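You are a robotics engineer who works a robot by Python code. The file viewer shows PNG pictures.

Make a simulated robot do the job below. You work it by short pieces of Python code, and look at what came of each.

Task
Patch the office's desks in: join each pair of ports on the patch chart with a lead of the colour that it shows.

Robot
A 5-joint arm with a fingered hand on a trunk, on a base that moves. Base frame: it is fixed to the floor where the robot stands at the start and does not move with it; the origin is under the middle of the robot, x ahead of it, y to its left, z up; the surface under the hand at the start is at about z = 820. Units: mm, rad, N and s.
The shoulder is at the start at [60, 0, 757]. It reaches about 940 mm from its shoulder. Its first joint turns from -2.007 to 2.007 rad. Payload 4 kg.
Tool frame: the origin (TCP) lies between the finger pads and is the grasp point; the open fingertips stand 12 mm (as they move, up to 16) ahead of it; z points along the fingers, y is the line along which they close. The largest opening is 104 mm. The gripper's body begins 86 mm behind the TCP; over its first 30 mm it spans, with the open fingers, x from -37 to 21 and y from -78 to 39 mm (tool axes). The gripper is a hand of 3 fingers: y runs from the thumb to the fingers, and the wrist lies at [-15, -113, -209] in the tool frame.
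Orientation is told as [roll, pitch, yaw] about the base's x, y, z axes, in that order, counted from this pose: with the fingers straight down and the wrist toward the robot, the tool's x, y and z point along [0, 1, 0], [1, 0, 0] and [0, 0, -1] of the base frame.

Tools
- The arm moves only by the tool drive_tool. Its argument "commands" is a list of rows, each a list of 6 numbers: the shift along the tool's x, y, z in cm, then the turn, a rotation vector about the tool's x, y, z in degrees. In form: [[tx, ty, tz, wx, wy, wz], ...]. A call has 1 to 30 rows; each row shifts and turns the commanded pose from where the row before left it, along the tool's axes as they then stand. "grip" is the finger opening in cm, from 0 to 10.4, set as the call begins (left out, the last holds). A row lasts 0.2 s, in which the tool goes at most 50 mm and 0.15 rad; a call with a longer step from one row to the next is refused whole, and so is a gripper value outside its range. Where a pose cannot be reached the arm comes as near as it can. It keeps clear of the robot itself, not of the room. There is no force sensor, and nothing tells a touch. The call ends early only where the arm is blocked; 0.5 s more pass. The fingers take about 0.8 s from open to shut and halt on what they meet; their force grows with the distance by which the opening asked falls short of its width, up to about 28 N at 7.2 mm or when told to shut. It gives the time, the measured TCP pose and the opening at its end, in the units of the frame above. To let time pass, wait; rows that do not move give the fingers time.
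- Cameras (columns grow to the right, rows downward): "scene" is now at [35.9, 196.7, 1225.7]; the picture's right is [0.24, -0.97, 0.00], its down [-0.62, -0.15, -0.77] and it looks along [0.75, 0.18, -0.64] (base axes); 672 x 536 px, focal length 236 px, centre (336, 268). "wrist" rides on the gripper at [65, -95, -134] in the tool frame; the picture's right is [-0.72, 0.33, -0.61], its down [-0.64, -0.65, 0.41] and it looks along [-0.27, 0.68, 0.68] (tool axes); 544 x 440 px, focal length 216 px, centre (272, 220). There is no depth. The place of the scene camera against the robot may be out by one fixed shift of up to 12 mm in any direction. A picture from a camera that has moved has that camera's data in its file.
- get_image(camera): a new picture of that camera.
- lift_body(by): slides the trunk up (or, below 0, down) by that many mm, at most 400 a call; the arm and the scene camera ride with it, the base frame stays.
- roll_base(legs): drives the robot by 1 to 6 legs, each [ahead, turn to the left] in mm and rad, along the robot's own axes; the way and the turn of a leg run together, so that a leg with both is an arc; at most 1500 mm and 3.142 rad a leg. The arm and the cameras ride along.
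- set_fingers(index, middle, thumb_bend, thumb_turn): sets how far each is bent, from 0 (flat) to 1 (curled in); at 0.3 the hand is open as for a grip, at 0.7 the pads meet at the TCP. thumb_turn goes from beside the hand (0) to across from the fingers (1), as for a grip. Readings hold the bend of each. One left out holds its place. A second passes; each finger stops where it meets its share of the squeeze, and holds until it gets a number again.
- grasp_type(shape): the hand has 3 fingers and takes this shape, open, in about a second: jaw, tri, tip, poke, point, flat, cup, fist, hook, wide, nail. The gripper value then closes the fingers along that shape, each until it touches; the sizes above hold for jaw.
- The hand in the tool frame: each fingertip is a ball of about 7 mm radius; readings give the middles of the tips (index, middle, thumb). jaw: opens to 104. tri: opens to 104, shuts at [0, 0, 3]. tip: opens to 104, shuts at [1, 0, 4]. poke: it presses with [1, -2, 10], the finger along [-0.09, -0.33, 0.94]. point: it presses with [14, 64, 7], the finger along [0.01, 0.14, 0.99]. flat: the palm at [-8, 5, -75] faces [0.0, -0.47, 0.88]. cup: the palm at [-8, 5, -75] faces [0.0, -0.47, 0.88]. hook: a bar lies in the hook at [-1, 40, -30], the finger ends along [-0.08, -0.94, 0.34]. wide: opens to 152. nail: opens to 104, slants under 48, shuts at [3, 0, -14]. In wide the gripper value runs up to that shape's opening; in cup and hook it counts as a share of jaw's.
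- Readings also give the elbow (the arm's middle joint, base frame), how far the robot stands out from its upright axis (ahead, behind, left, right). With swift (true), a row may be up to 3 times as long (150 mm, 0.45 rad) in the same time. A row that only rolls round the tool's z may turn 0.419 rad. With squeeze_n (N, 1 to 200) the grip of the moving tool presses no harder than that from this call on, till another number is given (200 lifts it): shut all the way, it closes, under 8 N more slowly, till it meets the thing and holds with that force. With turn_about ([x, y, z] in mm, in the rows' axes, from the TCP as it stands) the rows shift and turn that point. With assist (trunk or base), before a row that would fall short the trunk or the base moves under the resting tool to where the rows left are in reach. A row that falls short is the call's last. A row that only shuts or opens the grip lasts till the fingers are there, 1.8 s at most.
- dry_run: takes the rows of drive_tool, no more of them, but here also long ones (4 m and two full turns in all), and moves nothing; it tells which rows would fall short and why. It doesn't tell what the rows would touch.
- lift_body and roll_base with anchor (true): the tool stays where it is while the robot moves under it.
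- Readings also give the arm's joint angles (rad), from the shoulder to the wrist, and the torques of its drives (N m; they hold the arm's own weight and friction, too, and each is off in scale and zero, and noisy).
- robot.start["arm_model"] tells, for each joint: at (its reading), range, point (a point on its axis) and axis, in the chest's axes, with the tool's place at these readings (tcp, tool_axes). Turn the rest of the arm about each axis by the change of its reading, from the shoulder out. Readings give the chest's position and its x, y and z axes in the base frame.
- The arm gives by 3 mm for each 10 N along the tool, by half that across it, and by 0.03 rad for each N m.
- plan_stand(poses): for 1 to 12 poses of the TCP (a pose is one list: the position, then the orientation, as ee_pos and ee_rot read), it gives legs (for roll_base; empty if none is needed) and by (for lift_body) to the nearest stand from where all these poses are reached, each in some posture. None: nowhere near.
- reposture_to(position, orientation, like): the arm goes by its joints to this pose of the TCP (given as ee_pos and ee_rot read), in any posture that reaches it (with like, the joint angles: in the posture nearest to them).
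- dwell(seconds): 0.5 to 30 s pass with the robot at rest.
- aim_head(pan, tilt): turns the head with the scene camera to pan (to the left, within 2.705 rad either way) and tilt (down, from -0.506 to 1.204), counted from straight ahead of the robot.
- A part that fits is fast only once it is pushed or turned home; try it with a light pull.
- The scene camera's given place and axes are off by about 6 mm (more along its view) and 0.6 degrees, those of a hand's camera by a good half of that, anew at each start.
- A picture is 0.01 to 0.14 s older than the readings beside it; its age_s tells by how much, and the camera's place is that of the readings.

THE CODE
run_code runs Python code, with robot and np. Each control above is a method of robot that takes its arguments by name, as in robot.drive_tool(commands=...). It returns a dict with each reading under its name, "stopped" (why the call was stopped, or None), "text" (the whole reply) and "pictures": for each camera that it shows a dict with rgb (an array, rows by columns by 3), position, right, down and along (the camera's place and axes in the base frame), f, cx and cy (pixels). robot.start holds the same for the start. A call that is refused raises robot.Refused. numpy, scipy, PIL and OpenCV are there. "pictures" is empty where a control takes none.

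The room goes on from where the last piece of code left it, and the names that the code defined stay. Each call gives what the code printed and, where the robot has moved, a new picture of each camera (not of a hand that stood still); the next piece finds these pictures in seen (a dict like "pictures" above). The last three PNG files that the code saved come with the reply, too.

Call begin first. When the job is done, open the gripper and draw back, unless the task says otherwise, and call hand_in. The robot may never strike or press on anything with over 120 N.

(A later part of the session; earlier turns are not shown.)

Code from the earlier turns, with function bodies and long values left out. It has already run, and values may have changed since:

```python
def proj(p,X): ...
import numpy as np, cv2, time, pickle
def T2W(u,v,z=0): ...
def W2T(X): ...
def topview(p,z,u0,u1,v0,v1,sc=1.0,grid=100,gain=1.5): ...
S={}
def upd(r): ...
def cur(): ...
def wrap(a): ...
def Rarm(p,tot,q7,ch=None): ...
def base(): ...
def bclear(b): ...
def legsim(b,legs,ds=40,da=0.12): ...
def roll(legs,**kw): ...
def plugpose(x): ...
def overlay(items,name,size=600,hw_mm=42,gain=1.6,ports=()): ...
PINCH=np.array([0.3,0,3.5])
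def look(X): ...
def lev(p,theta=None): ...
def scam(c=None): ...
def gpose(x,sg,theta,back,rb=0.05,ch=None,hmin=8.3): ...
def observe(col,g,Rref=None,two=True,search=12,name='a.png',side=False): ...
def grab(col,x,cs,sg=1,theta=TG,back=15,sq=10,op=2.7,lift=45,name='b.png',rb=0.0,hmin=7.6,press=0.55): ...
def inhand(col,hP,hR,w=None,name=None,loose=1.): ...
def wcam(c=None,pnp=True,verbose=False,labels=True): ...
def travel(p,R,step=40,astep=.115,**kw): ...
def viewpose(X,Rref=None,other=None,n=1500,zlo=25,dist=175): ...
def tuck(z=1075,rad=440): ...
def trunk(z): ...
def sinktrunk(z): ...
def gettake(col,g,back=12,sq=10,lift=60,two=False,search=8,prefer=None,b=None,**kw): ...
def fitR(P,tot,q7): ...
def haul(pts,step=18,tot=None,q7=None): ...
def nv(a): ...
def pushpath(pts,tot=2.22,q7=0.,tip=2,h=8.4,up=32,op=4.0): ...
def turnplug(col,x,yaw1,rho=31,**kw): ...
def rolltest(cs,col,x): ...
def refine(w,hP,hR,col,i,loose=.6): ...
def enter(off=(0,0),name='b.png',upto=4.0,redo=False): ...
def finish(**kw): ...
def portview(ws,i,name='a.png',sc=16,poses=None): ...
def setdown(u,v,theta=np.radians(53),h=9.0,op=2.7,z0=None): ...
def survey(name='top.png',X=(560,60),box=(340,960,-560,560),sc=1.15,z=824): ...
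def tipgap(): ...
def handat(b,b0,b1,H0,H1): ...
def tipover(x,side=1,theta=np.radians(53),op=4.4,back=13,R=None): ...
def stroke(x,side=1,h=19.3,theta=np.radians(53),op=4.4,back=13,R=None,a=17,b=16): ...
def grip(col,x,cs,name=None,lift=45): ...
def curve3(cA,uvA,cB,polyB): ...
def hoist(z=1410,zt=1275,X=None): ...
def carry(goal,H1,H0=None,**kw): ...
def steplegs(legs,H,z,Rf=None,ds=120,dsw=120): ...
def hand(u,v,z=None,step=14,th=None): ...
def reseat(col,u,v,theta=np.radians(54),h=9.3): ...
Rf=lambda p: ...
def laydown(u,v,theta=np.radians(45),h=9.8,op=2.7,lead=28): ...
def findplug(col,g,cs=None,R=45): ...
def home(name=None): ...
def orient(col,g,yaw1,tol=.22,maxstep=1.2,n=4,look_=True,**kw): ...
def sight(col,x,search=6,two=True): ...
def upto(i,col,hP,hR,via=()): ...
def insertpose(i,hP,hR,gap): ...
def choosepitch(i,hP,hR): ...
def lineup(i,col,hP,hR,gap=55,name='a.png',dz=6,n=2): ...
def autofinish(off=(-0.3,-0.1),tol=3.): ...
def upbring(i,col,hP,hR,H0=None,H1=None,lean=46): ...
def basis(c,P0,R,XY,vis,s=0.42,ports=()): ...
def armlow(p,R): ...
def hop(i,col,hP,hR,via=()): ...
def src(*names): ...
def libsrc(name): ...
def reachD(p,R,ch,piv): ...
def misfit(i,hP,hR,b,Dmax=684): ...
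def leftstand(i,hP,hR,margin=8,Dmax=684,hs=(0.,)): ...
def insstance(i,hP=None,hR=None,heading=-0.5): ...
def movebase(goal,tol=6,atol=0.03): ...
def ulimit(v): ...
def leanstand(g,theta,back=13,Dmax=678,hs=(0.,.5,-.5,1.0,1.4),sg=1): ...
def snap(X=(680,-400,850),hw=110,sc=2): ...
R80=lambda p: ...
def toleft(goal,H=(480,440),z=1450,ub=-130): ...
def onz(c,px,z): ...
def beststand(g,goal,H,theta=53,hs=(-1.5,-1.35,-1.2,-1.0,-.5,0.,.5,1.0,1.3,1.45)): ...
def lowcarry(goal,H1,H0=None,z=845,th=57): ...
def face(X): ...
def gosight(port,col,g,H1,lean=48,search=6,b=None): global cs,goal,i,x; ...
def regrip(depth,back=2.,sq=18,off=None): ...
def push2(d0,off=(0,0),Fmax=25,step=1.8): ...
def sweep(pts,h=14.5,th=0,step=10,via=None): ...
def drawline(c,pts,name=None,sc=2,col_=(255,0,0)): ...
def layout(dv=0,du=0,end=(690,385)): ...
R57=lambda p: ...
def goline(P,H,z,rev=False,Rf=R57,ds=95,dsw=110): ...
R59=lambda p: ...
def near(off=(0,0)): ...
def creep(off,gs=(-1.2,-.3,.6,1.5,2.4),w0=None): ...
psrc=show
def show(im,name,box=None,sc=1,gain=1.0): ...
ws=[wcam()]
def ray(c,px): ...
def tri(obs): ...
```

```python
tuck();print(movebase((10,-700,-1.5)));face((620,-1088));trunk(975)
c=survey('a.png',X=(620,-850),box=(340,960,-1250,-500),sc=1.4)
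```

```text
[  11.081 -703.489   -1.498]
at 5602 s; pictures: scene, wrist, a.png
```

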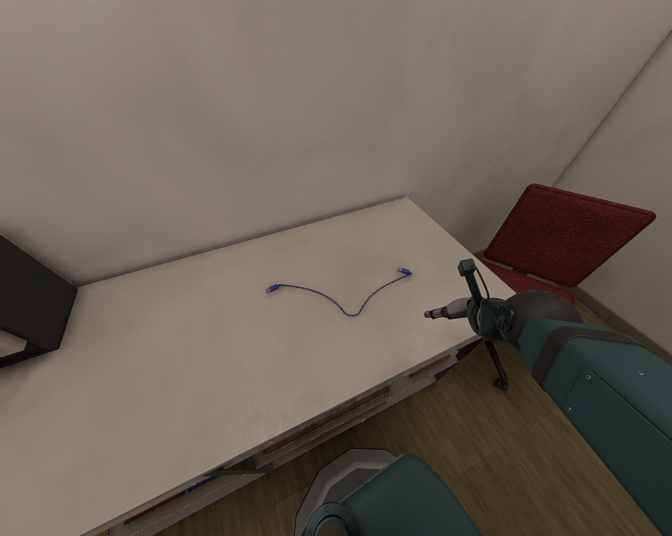

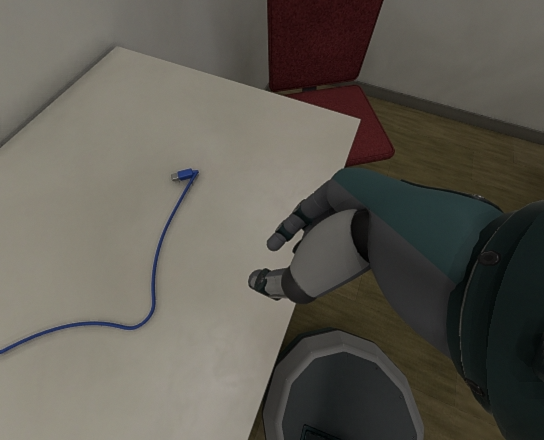

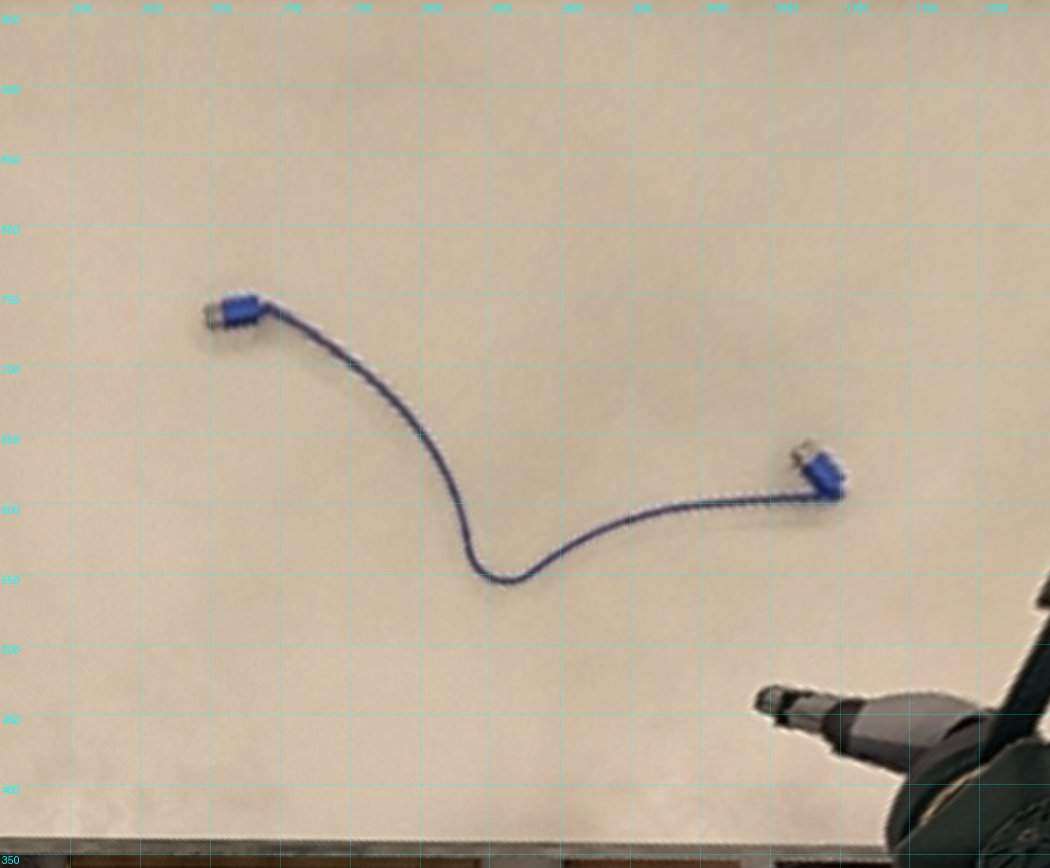

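```python
col='b'
X=T2W(620,-1088,826);vp=viewpose(X,Rarm(X+[0,0,40],2.3,0),dist=190);travel(*vp[:2]);w=wcam()
x=findplug(col,np.array([628,-1080,np.radians(40)]),[w],R=25)
x,cs=observe(col,x,search=5);x=rolltest(cs,col,x);print(x)
topview(cs[-1],826,560,700,-1150,-1010,5,20,1.5).save('b.png')
```

```text
found [  629.218 -1078.109] 39.68167194174725 [np.float64(0.2), np.float64(0.2), np.float64(0.2), np.float64(0.27), np.float64(0.28)]
plug [  629.9 -1078. ] yaw 39.2 lift -0.7 pitch -1.5 roll -4.1 rms 0.18
[(np.float64(0.188), -4), (np.float64(0.195), -4), (np.float64(0.199), 104), (np.float64(0.203), -26)]
[  629.926 -1078.025     0.684    -0.674    -0.026    -0.074]
at 5611 s; pictures: scene, wrist, a.png, b.png
```

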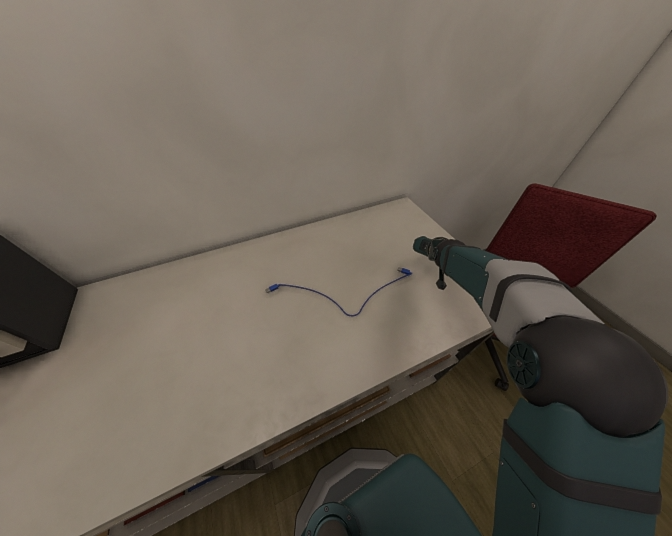

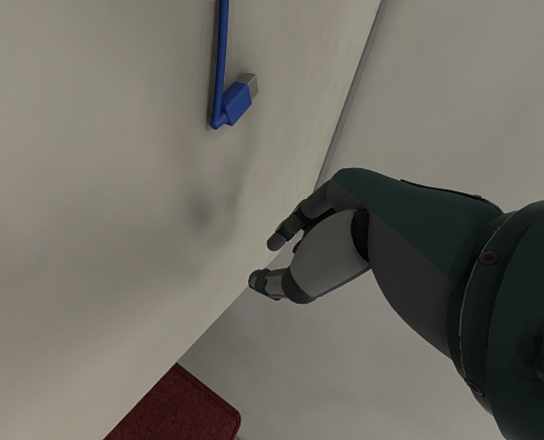

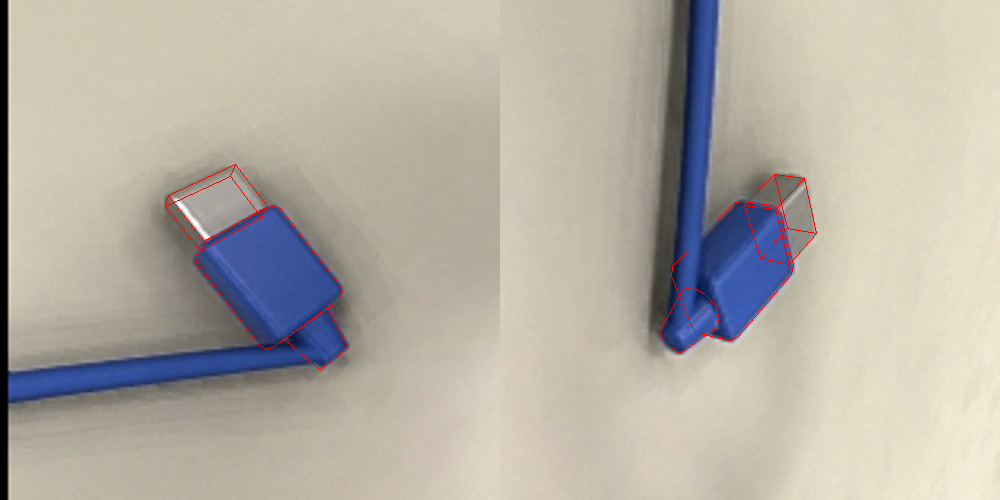

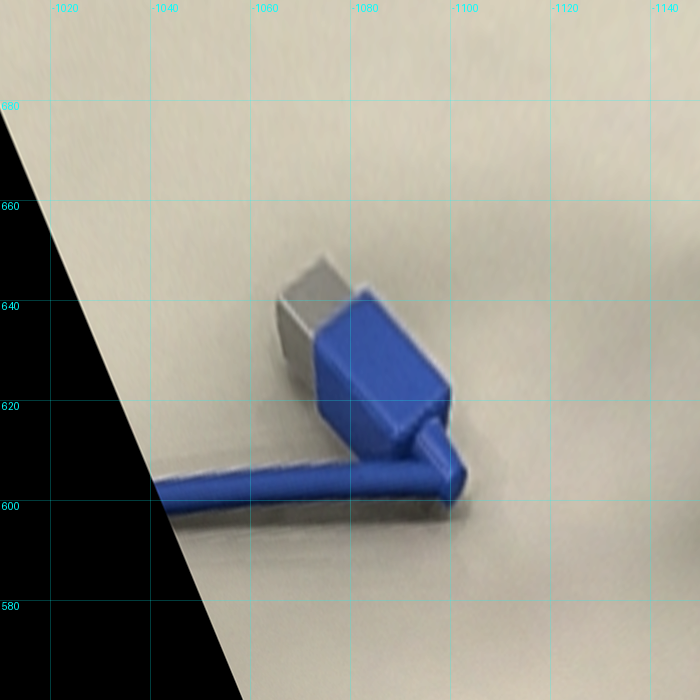

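```python
g1=turnplug(col,x,np.radians(12));print(g1)
X=T2W(*(g1[:2]-15*nv(g1[2])),826);vp=viewpose(X,Rarm(X+[0,0,40],2.3,0),dist=190);travel(*vp[:2]);w=wcam();x=findplug(col,g1,[w],R=21)
overlay([(w,)+plugpose(x)],'a.png',size=500,hw_mm=50)
print([np.round(b,2) for b in leanstand(x[:3],28,hs=(-1.57,-1.5))],[np.round(b,2) for b in leanstand(x[:3],36,hs=(-1.57,-1.5))],base())
```

```text
tip at [  613.069 -1065.756   830.244] wrist 0.04
[  637.23  -1093.279     0.209]
found [  641.443 -1085.229] 28.358543103439 [np.float64(0.15), np.float64(0.16), np.float64(0.16), np.float64(0.16), np.float64(0.5)]
[array([  15.  , -722.26,   -1.57]), array([  15.  , -724.81,   -1.5 ])] [array([  15.  , -803.84,   -1.57]), array([  15.  , -805.83,   -1.5 ])] [  10.601 -704.924   -1.498]
at 5621 s; pictures: scene, wrist, b.png, a.png
```

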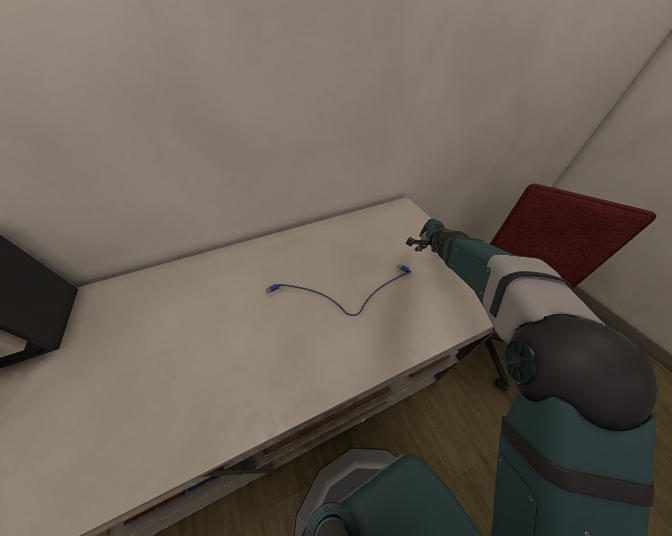

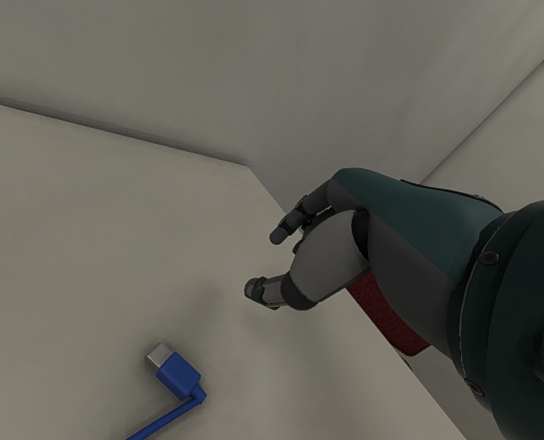

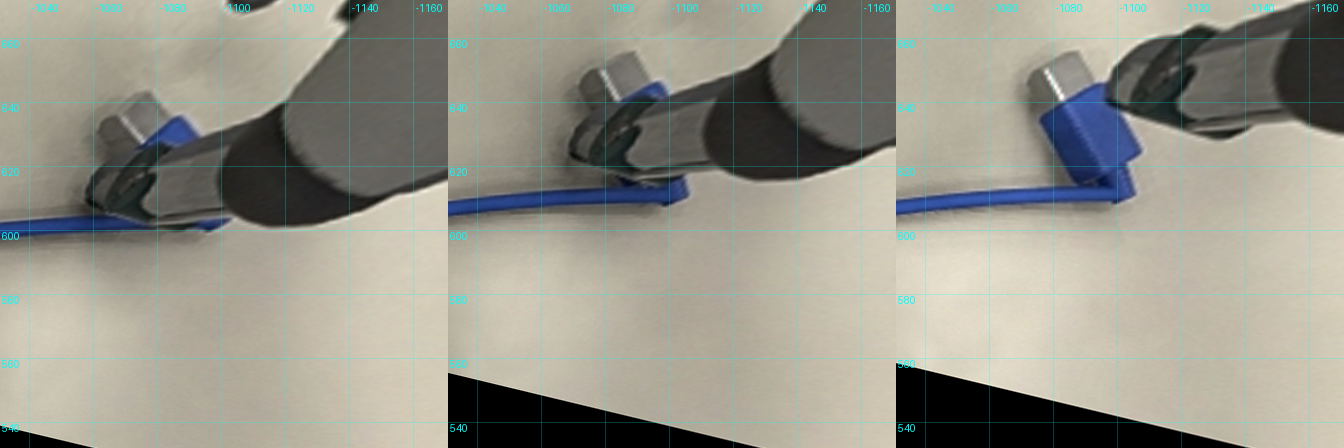

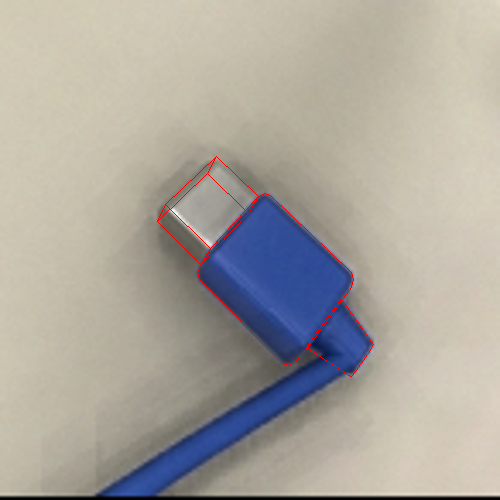

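```python
g1=turnplug(col,x,np.radians(10),rho=40);print(g1)
X=T2W(*(g1[:2]-15*nv(g1[2])),826);vp=viewpose(X,Rarm(X+[0,0,40],2.3,0),dist=190);travel(*vp[:2]);w=wcam();x=findplug(col,g1,[w],R=21)
overlay([(w,)+plugpose(x)],'a.png',size=500,hw_mm=50)
for th in (24,28,32,36,40): print(th,[np.round(b,2) for b in leanstand(x[:3],th,hs=(-1.5,))])
```

```text
tip at [  635.924 -1064.644   829.467] wrist -0.09
[  645.216 -1096.077     0.175]
found [  644.377 -1083.685] 30.99428612576982 [np.float64(0.15), np.float64(0.16), np.float64(0.16), np.float64(0.16), np.float64(0.49)]
24 [array([  15.  , -707.09,   -1.5 ])]
28 [array([  15.  , -757.43,   -1.5 ])]
32 [array([  15.  , -799.78,   -1.5 ])]
36 [array([  15.  , -835.63,   -1.5 ])]
40 [array([  15.  , -866.14,   -1.5 ])]
at 5629 s; pictures: scene, wrist, b.png, a.png
```

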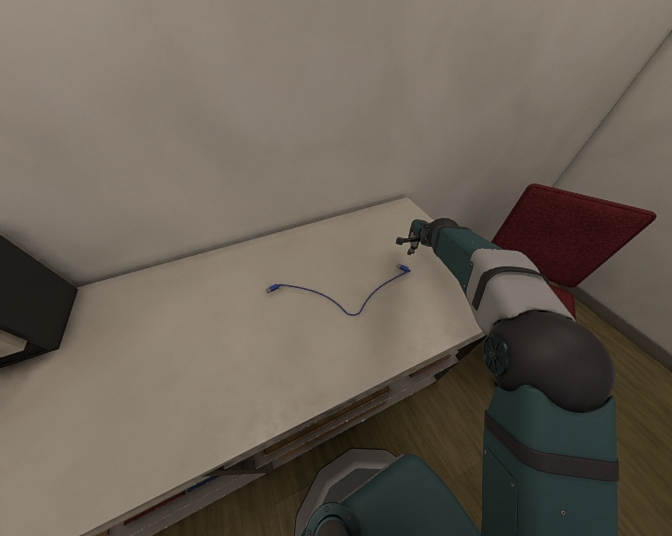

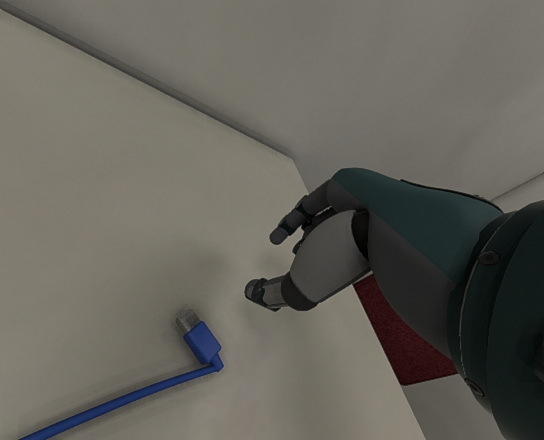

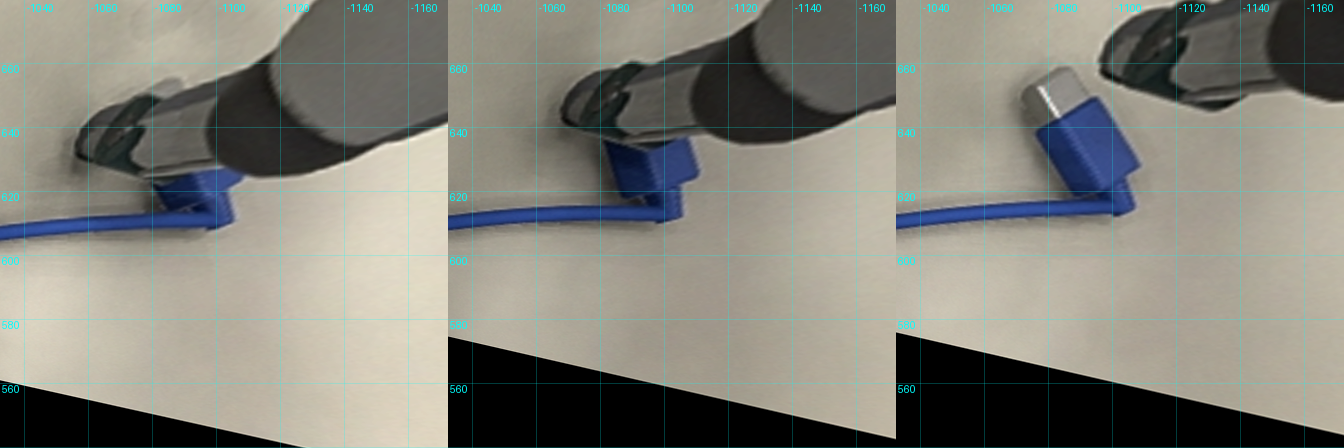

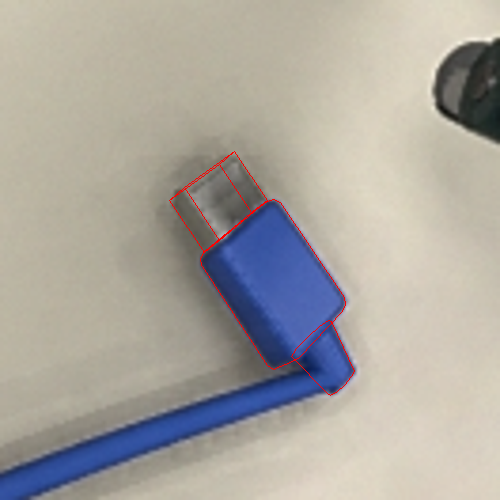

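```python
th=np.radians(24)
x,cs=observe(col,x,Rref=gpose(x,1,th,12)[1],search=4);print(x,np.degrees(gpose(x,1,th,12,0.)[2]))
hP,hR=grab(col,x,cs,theta=th,back=12,sq=10,op=2.5,name='b.png',press=1.0,hmin=7.3,lift=16);print(tipgap())
```

```text
plug [  643.8 -1083.3] yaw 31.8 lift 2.1 pitch 2.1 roll -3.5 rms 0.18
[  643.776 -1083.333     0.554     2.085     0.037    -0.06 ] -0.9216284244596207
skew -0.9 q [-0.965  0.697  1.596  0.024  0.645]
before closing: pinch [-12.1    0.16   3.  ] skew -0.9 roll 0.7 lean 23.7 wrist 0.86
opening 15.3 [[0.7, 12.7, 3.7], [0.9, -14.1, 2.4]]
26.799999999999997
at 5643 s; pictures: scene, wrist, a.png, b.png
```

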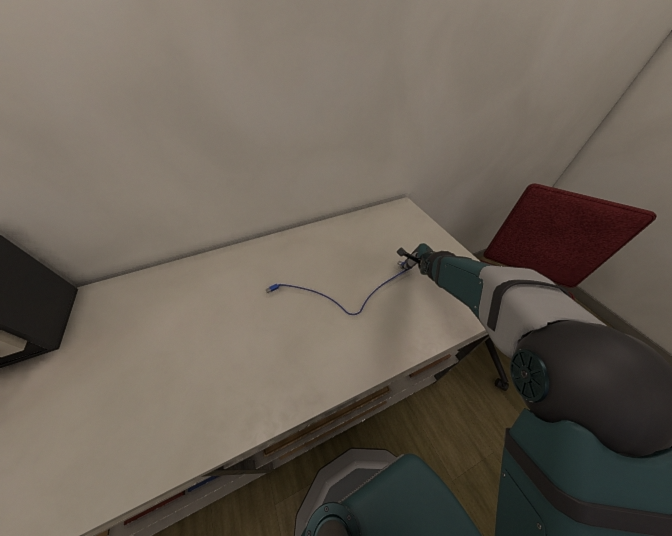

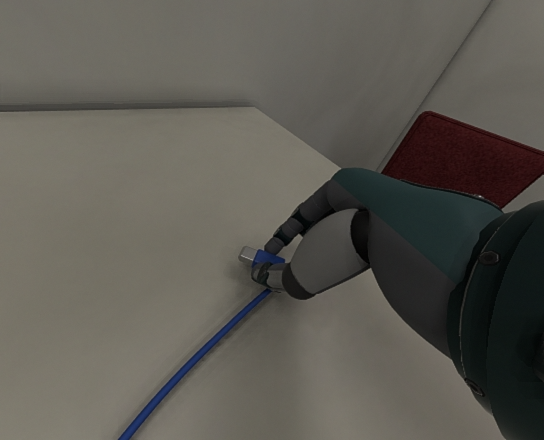

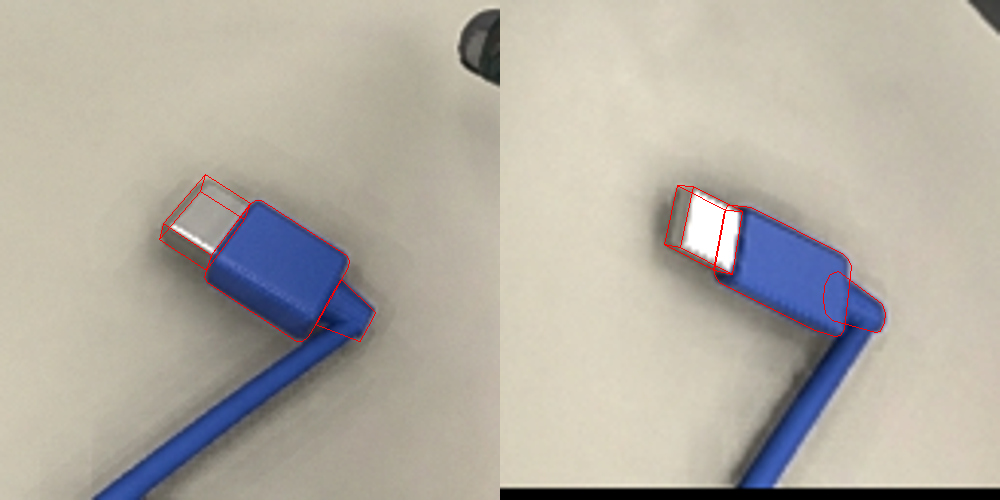

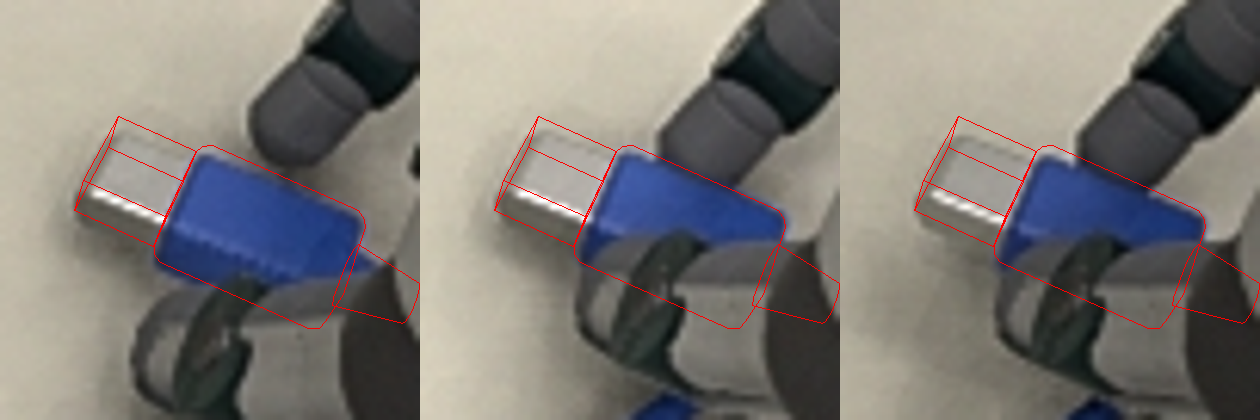

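```python
P,R,w=inhand(col,hP,hR,name='b.png');print(tipgap(),S['fingertips'])
psrc('inhand');psrc('descp');psrc('plugpose');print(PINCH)
for k in ('BODY','NOSE','PB','MESH','BOX'):
    if k in globals(): print(k,np.shape(globals()[k]),globals()[k] if np.size(globals()[k])<60 else '')
```

```text
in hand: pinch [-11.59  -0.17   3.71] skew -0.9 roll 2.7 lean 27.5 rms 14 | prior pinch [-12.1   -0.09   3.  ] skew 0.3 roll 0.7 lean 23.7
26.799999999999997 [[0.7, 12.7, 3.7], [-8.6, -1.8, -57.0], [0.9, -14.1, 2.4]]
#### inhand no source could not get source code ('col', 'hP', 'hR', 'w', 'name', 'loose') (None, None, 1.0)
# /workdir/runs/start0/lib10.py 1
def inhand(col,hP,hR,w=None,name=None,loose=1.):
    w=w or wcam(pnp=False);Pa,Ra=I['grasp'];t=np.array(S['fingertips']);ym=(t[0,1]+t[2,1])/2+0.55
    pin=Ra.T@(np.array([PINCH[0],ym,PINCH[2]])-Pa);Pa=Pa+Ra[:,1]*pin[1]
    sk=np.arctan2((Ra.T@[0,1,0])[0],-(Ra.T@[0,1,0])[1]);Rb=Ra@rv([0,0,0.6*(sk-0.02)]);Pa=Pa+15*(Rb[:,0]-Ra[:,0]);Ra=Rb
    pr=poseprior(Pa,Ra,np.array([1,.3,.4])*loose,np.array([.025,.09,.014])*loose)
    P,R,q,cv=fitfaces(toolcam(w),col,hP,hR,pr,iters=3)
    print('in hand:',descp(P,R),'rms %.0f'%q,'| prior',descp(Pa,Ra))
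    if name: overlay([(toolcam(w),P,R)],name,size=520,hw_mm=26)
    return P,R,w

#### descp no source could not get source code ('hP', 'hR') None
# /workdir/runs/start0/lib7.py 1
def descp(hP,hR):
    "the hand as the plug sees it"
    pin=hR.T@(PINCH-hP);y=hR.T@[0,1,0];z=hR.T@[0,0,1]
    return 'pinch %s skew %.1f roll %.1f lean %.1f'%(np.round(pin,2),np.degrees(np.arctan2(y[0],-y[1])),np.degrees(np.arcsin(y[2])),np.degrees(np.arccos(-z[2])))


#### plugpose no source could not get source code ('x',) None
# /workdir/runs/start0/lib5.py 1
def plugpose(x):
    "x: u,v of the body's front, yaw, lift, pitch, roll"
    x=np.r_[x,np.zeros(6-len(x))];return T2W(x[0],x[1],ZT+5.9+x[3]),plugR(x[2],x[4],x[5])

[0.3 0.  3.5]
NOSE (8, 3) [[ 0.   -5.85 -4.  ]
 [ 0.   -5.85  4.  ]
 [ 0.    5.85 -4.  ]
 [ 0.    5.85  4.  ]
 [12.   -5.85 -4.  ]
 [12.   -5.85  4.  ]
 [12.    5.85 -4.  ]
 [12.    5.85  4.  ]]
at 5643 s; pictures: b.png
```

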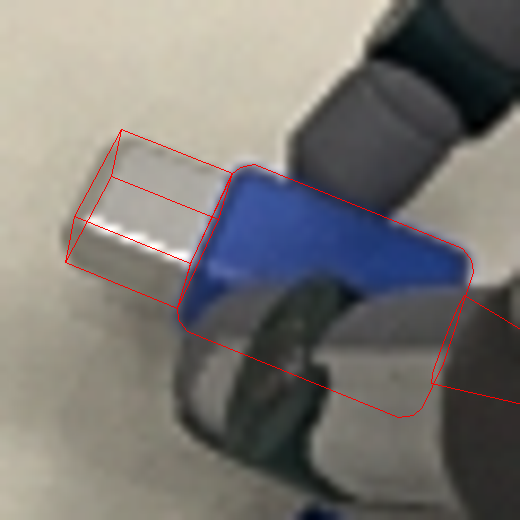

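```python
look(T2W(600,-950,1000))
def st(tag): 
    print(tag,np.round(W2T(cur()[0])),'gap %.1f'%tipgap(),'t %.0f'%S['time_s']); assert tipgap()>22.5
hand(640,-1075,900,th=32,step=10);st(1)
trunk(1080);st(2)
hand(625,-1020,1120,th=60,step=12);st(3)
trunk(1300);st(4)
hand(595,-990,1430,th=92,step=12);st(5)
trunk(1465);st(6)
look(T2W(600,-990,1250))
```

```text
1 [  640. -1076.   901.] gap 25.1 t 5646
2 [  639. -1076.  1006.] gap 25.1 t 5648
3 [  626. -1020.  1120.] gap 25.1 t 5650
4 [  625. -1020.  1341.] gap 25.1 t 5654
5 [ 597. -989. 1430.] gap 25.1 t 5656
6 [ 596. -989. 1595.] gap 25.1 t 5659
at 5660 s; pictures: scene, wrist
```

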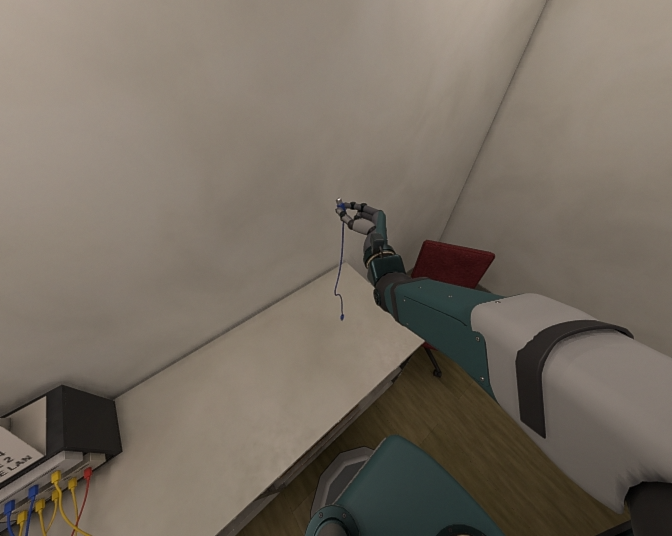

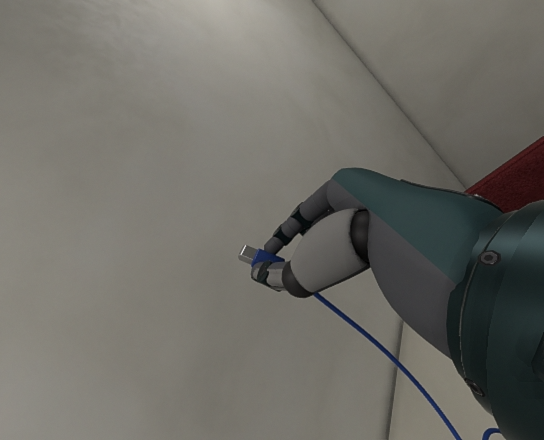

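```python
c=seen['scene'] if False else scam()
for z in (1000,1030,1060,1090): print(z,np.round(onz(c,(343,320),z)))
G=np.array([-55,880.])
for k in range(3):
    b=base();e=b[:2]-G;h=np.arctan2(e[1],e[0]);a=wrap(h-b[2])
    if abs(a)>.008: roll([(0,a)])
    b=base();d=np.linalg.norm(b[:2]-G)/(3-k)
    assert bclear(legsim(b,[(-d,0)])[-1])>10
    roll([(-d,0)]);st(base())
    if k==0: show(scam(),'a.png')
    if k==1: show(scam(),'b.png')
```

```text
1000 [  617. -1021.  1000.]
1030 [  605. -1010.  1030.]
1060 [ 593. -999. 1060.]
1090 [ 581. -988. 1090.]
[  -9.778 -182.281   -1.533] [ 566. -488. 1594.] gap 25.1 t 5664
[-29.493 352.175  -1.533] [ 545.   46. 1595.] gap 25.1 t 5667
[-54.832 868.785  -1.52 ] [ 523.  570. 1596.] gap 25.1 t 5671
at 5671 s; pictures: scene, wrist, a.png, b.png
```

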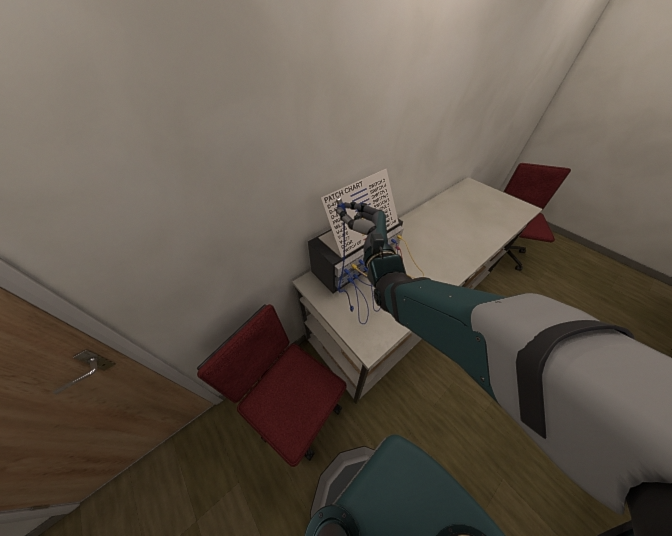

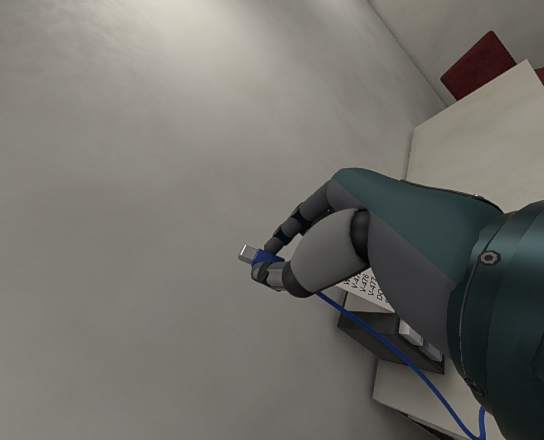

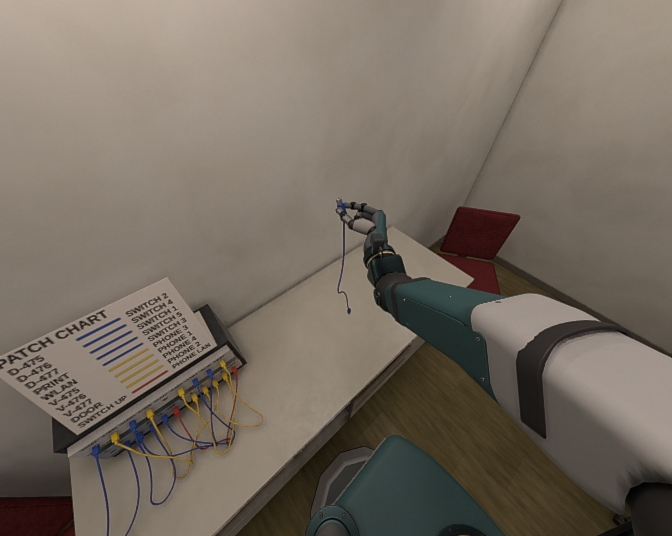

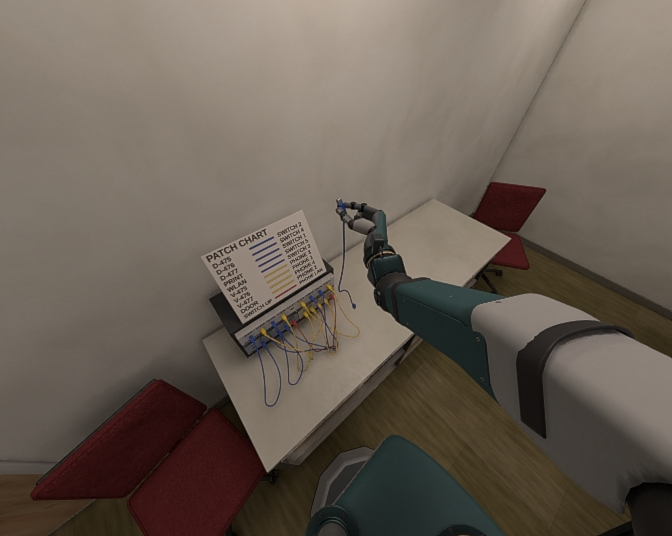

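```python
hand(600,475,1595,th=92,step=10);st(1)
trunk(1265);st(2);look(T2W(600,470,1050))
c=scam();w=wcam()
uv=proj(c,T2W(600,470,900));print(uv);show(c,'a.png',box=(uv[0]-110,uv[1]-130,uv[0]+110,uv[1]+70),sc=4.5,gain=1.3)
```

```text
1 [ 601.  477. 1594.] gap 25.1 t 5677
2 [ 599.  477. 1395.] gap 25.1 t 5680
[340.081 315.92 ]
at 5681 s; pictures: scene, wrist, a.png
```

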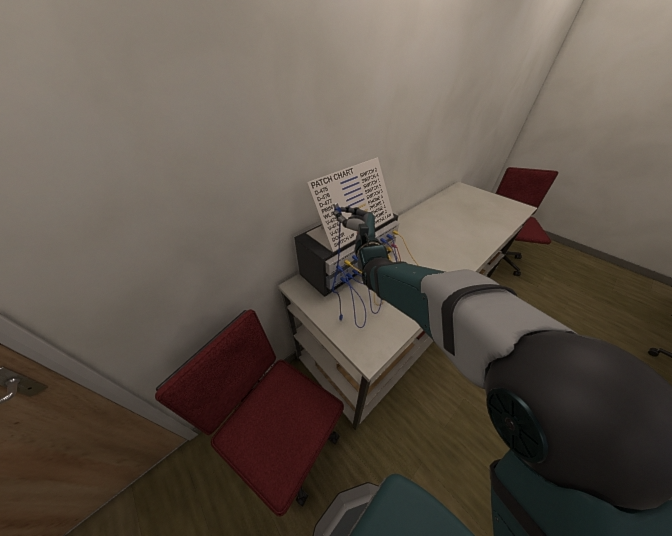

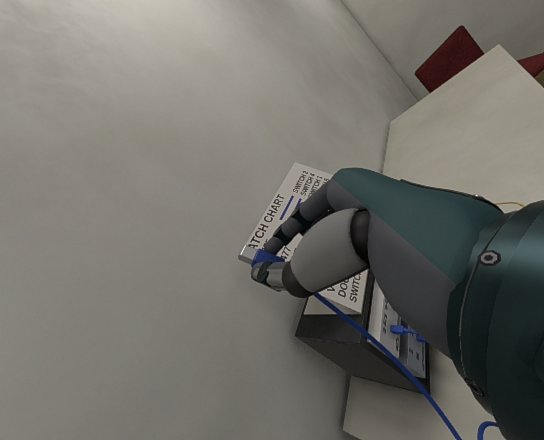

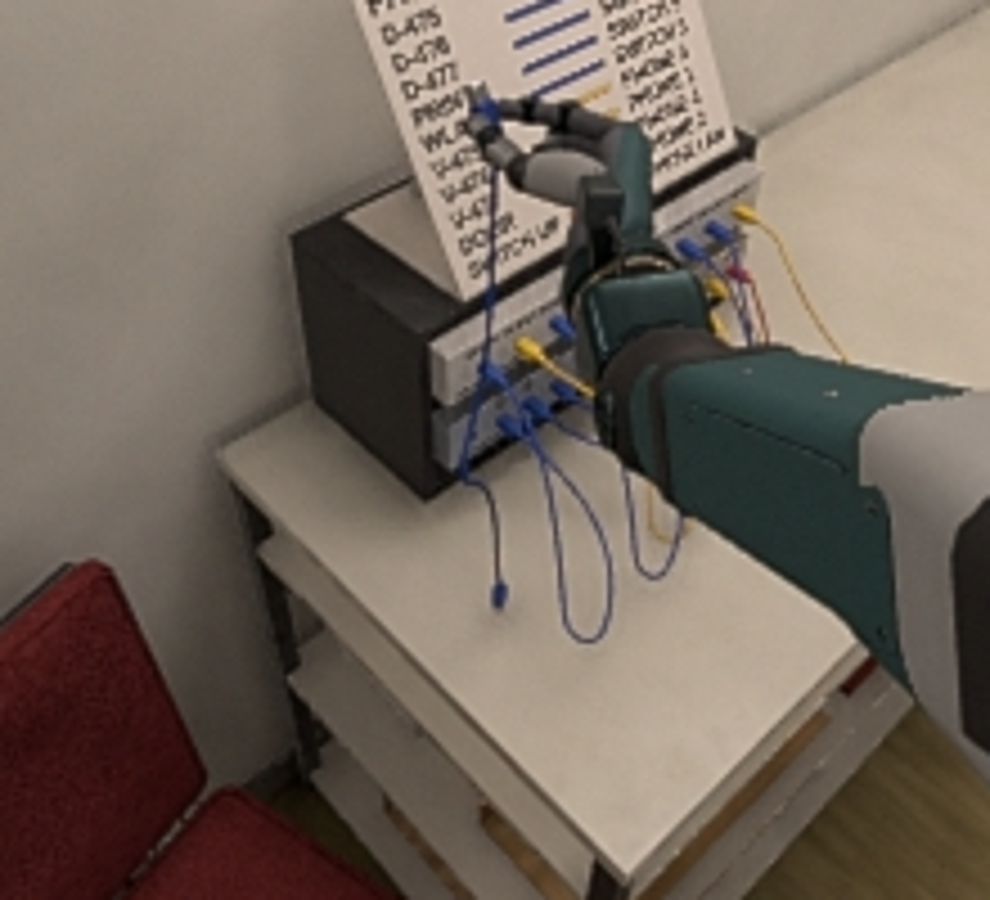

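```python
for z in (1080,1100,1120,1140): print('apex',np.round(onz(c,(333.3,292.7),z)),' wrist',np.round(onz(w,(470,450),z)),np.round(onz(w,(490,425),z-25)))
for z in (840,860,880): print('plug',np.round(onz(c,(341.1,319.7),z)))
print(tipgap(),S['time_s'])
show(w,'b.png',box=(200,200,544,440),sc=3,gain=1.5)
```

```text
apex [ 599.  508. 1080.]  wrist [ 603.  513. 1080.] [ 591.  480. 1055.]
apex [ 586.  519. 1100.]  wrist [ 595.  516. 1100.] [ 584.  484. 1075.]
apex [ 573.  530. 1120.]  wrist [ 587.  518. 1120.] [ 577.  488. 1095.]
apex [ 560.  542. 1140.]  wrist [ 579.  521. 1140.] [ 570.  492. 1115.]
plug [612. 451. 840.]
plug [603. 461. 860.]
plug [593. 470. 880.]
25.1 5680.9
at 5681 s; pictures: b.png
```

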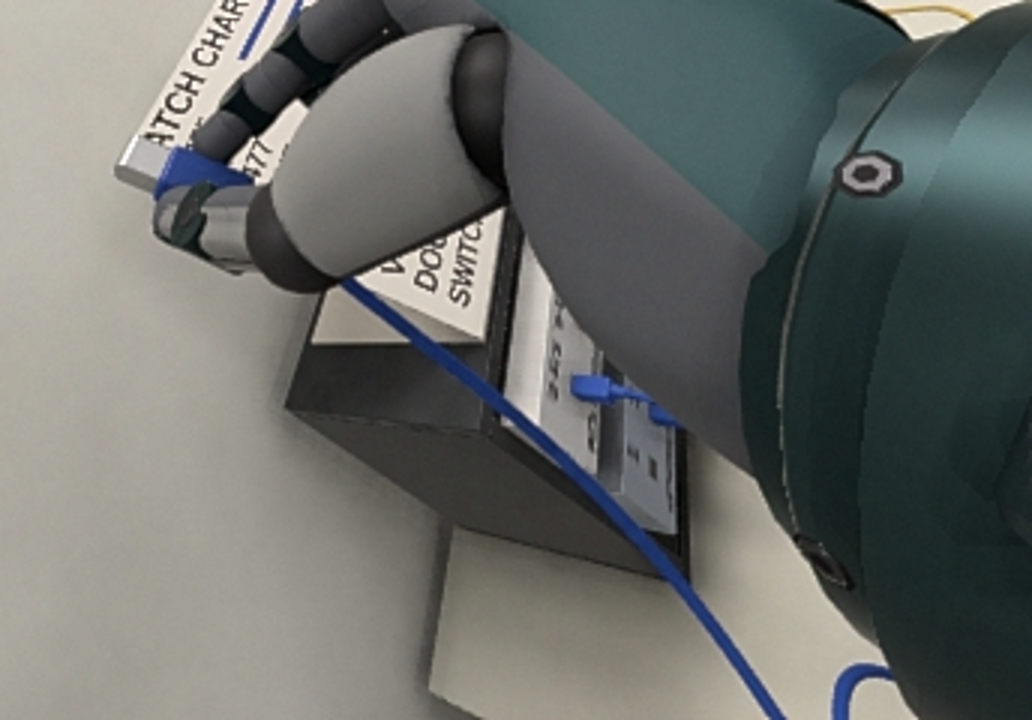

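```python
def shot(z=900,hw=110,X=(580,460)):
    c=scam();uv=proj(c,T2W(X[0],X[1],z));x0,y0=int(uv[0]-hw),int(uv[1]-hw*1.2);im=show(c,None,box=(x0,y0,x0+2*hw,y0+2*hw),sc=3,gain=1.3);SH_.append((c,x0,y0));return np.array(im)
SH_=[]
hand(620,460,1395,th=80,step=10)
steplegs([(330,0)],(620,440),1395,Rf=lambda p:lev(p,np.radians(75)),ds=115);st(base())
hand(695,455,1392,th=70,step=8);st(1);look(T2W(600,470,1000));upd(robot.dwell(seconds=1.0))
im=shot();show(im,'a.png',sc=1.5);c=SH_[-1][0];w=wcam();print(SH_[-1][1:])
```

```text
[-38.446 538.953  -1.519] [ 622.  380. 1396.] gap 26.9 t 5691
1 [ 696.  457. 1392.] gap 25.8 t 5695
(233, 177)
at 5698 s; pictures: scene, wrist, a.png
```

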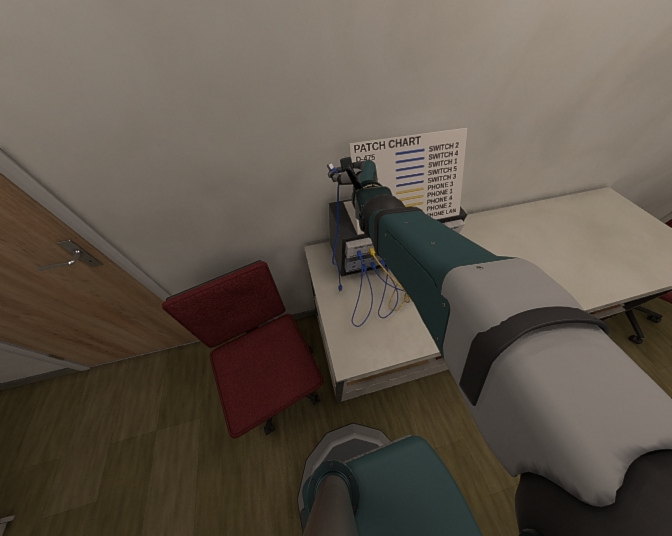

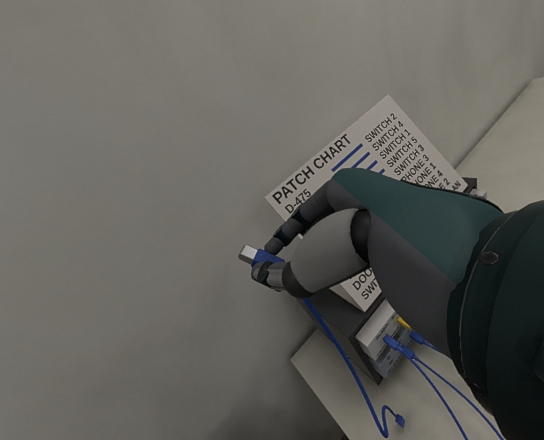

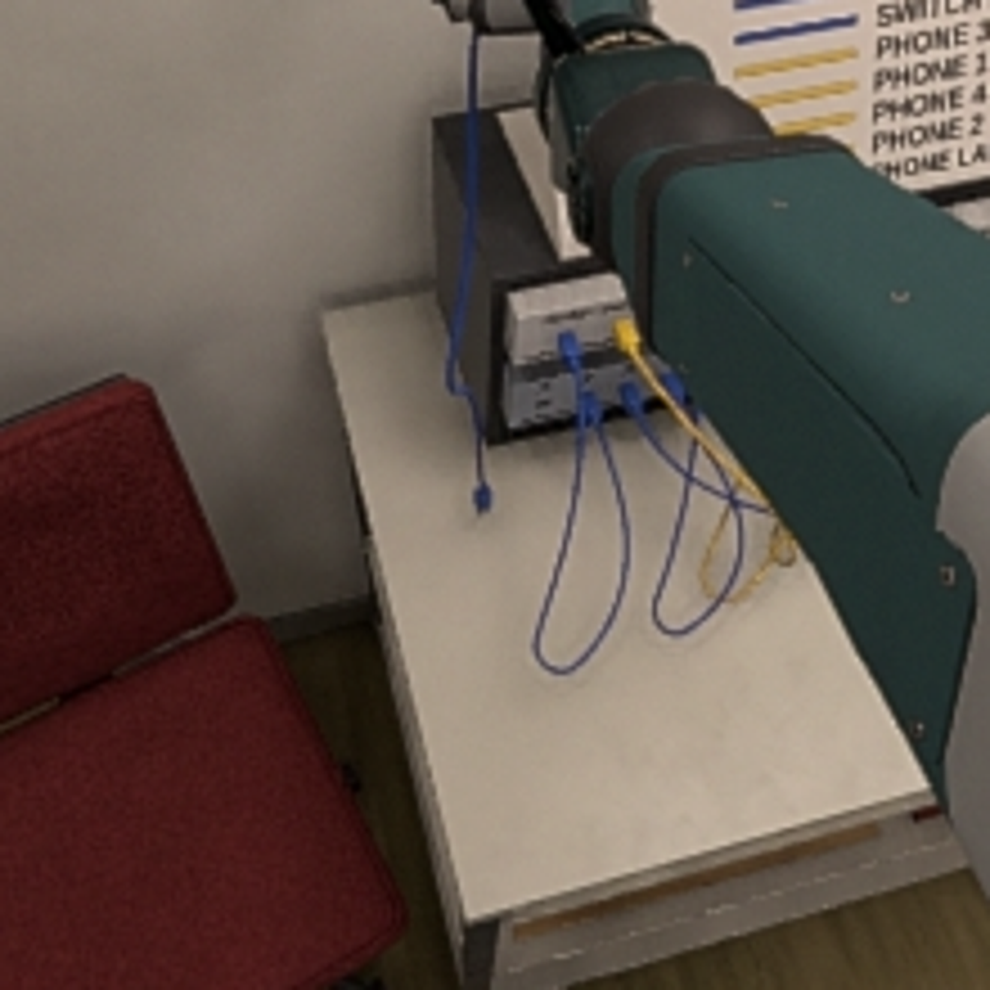

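```python
print(tri([(c,(340.3,287.7)),(w,(400,421))]),tri([(c,(333,262)),(w,(386,437))]))
SH_=[];ims=[];WS=[]
hand(700,460,1345,th=62,step=8);st(1)
hand(675,445,1315,th=56,step=8);st(2);ims.append(shot());WS.append(wcam())
hand(635,425,1275,th=50,step=8);st(3);ims.append(shot());WS.append(wcam())
show(np.hstack(ims),'a.png');print([s[1:] for s in SH_])
```

```text
(array([696.399, 438.085, 861.349]), [array([-0.2, -0. ]), array([ 0.3, -0.2])]) (array([ 639.708,  481.02 , 1126.452]), [array([-0., -0.]), array([ 0., -0.])])
1 [ 700.  459. 1345.] gap 25.8 t 5699
2 [ 674.  444. 1315.] gap 25.8 t 5701
3 [ 636.  426. 1275.] gap 26.1 t 5703
[(233, 177), (233, 177)]
at 5703 s; pictures: scene, wrist, a.png
```

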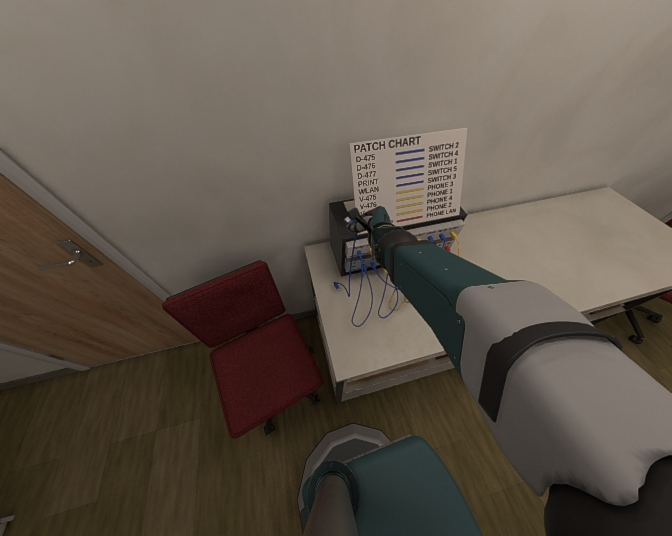

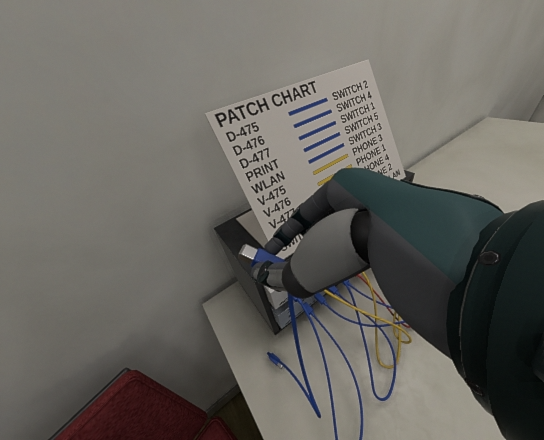

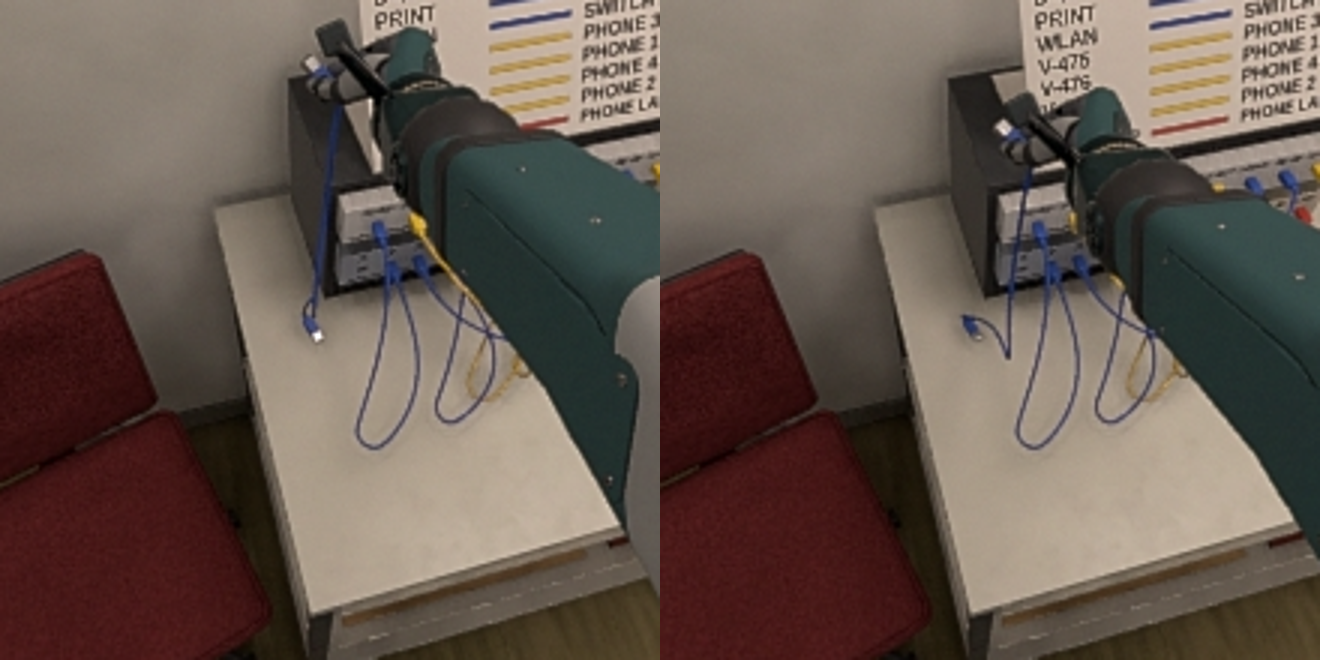

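```python
SH_=[];ims=[];WS=[]
hand(690,455,1350,th=62,step=10);hand(735,470,1400,th=70,step=10);hand(775,478,1392,th=70,step=8);upd(robot.dwell(seconds=1.0));st(0);ims.append(shot());WS.append(wcam())
hand(770,478,1372,th=70,step=5)
hand(725,472,1362,th=68,step=6);st(1);ims.append(shot());WS.append(wcam())
hand(680,464,1348,th=65,step=6);st(2);ims.append(shot());WS.append(wcam())
show(np.vstack([np.hstack([m[150:480,180:510] for m in ims]),np.hstack([cv2.resize((np.clip(w['rgb'][260:440,230:410]*1.4,0,255)).astype('u1'),(330,330),interpolation=cv2.INTER_CUBIC) for w in WS])]),'a.png',sc=1.5)
```

```text
Traceback (most recent call last):
  File "code342", line 2, in <module>
    hand(690,455,1350,th=62,step=10);hand(735,470,1400,th=70,step=10);hand(775,478,1392,th=70,step=8);upd(robot.dwell(seconds=1.0));st(0);ims.append(shot());WS.append(wcam())
                                                                      ~~~~^^^^^^^^^^^^^^^^^^^^^^^^^^^
  File "code166", line 2, in hand
    p=T2W(u,v,cur()[0][2] if z is None else z);goto(p,levc(p) if th is None else lev(p,np.radians(th)),step=step,rmin=15)
                                               ~~~~^^^^^^^^^^^^^^^^^^^^^^^^^^^^^^^^^^^^^^^^^^^^^^^^^^^^^^^^^^^^^^^^^^^^^^
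ValueError: too near the rack (np.float64(-0.9533363400685211), 2)
at 5708 s; pictures: scene, wrist
```

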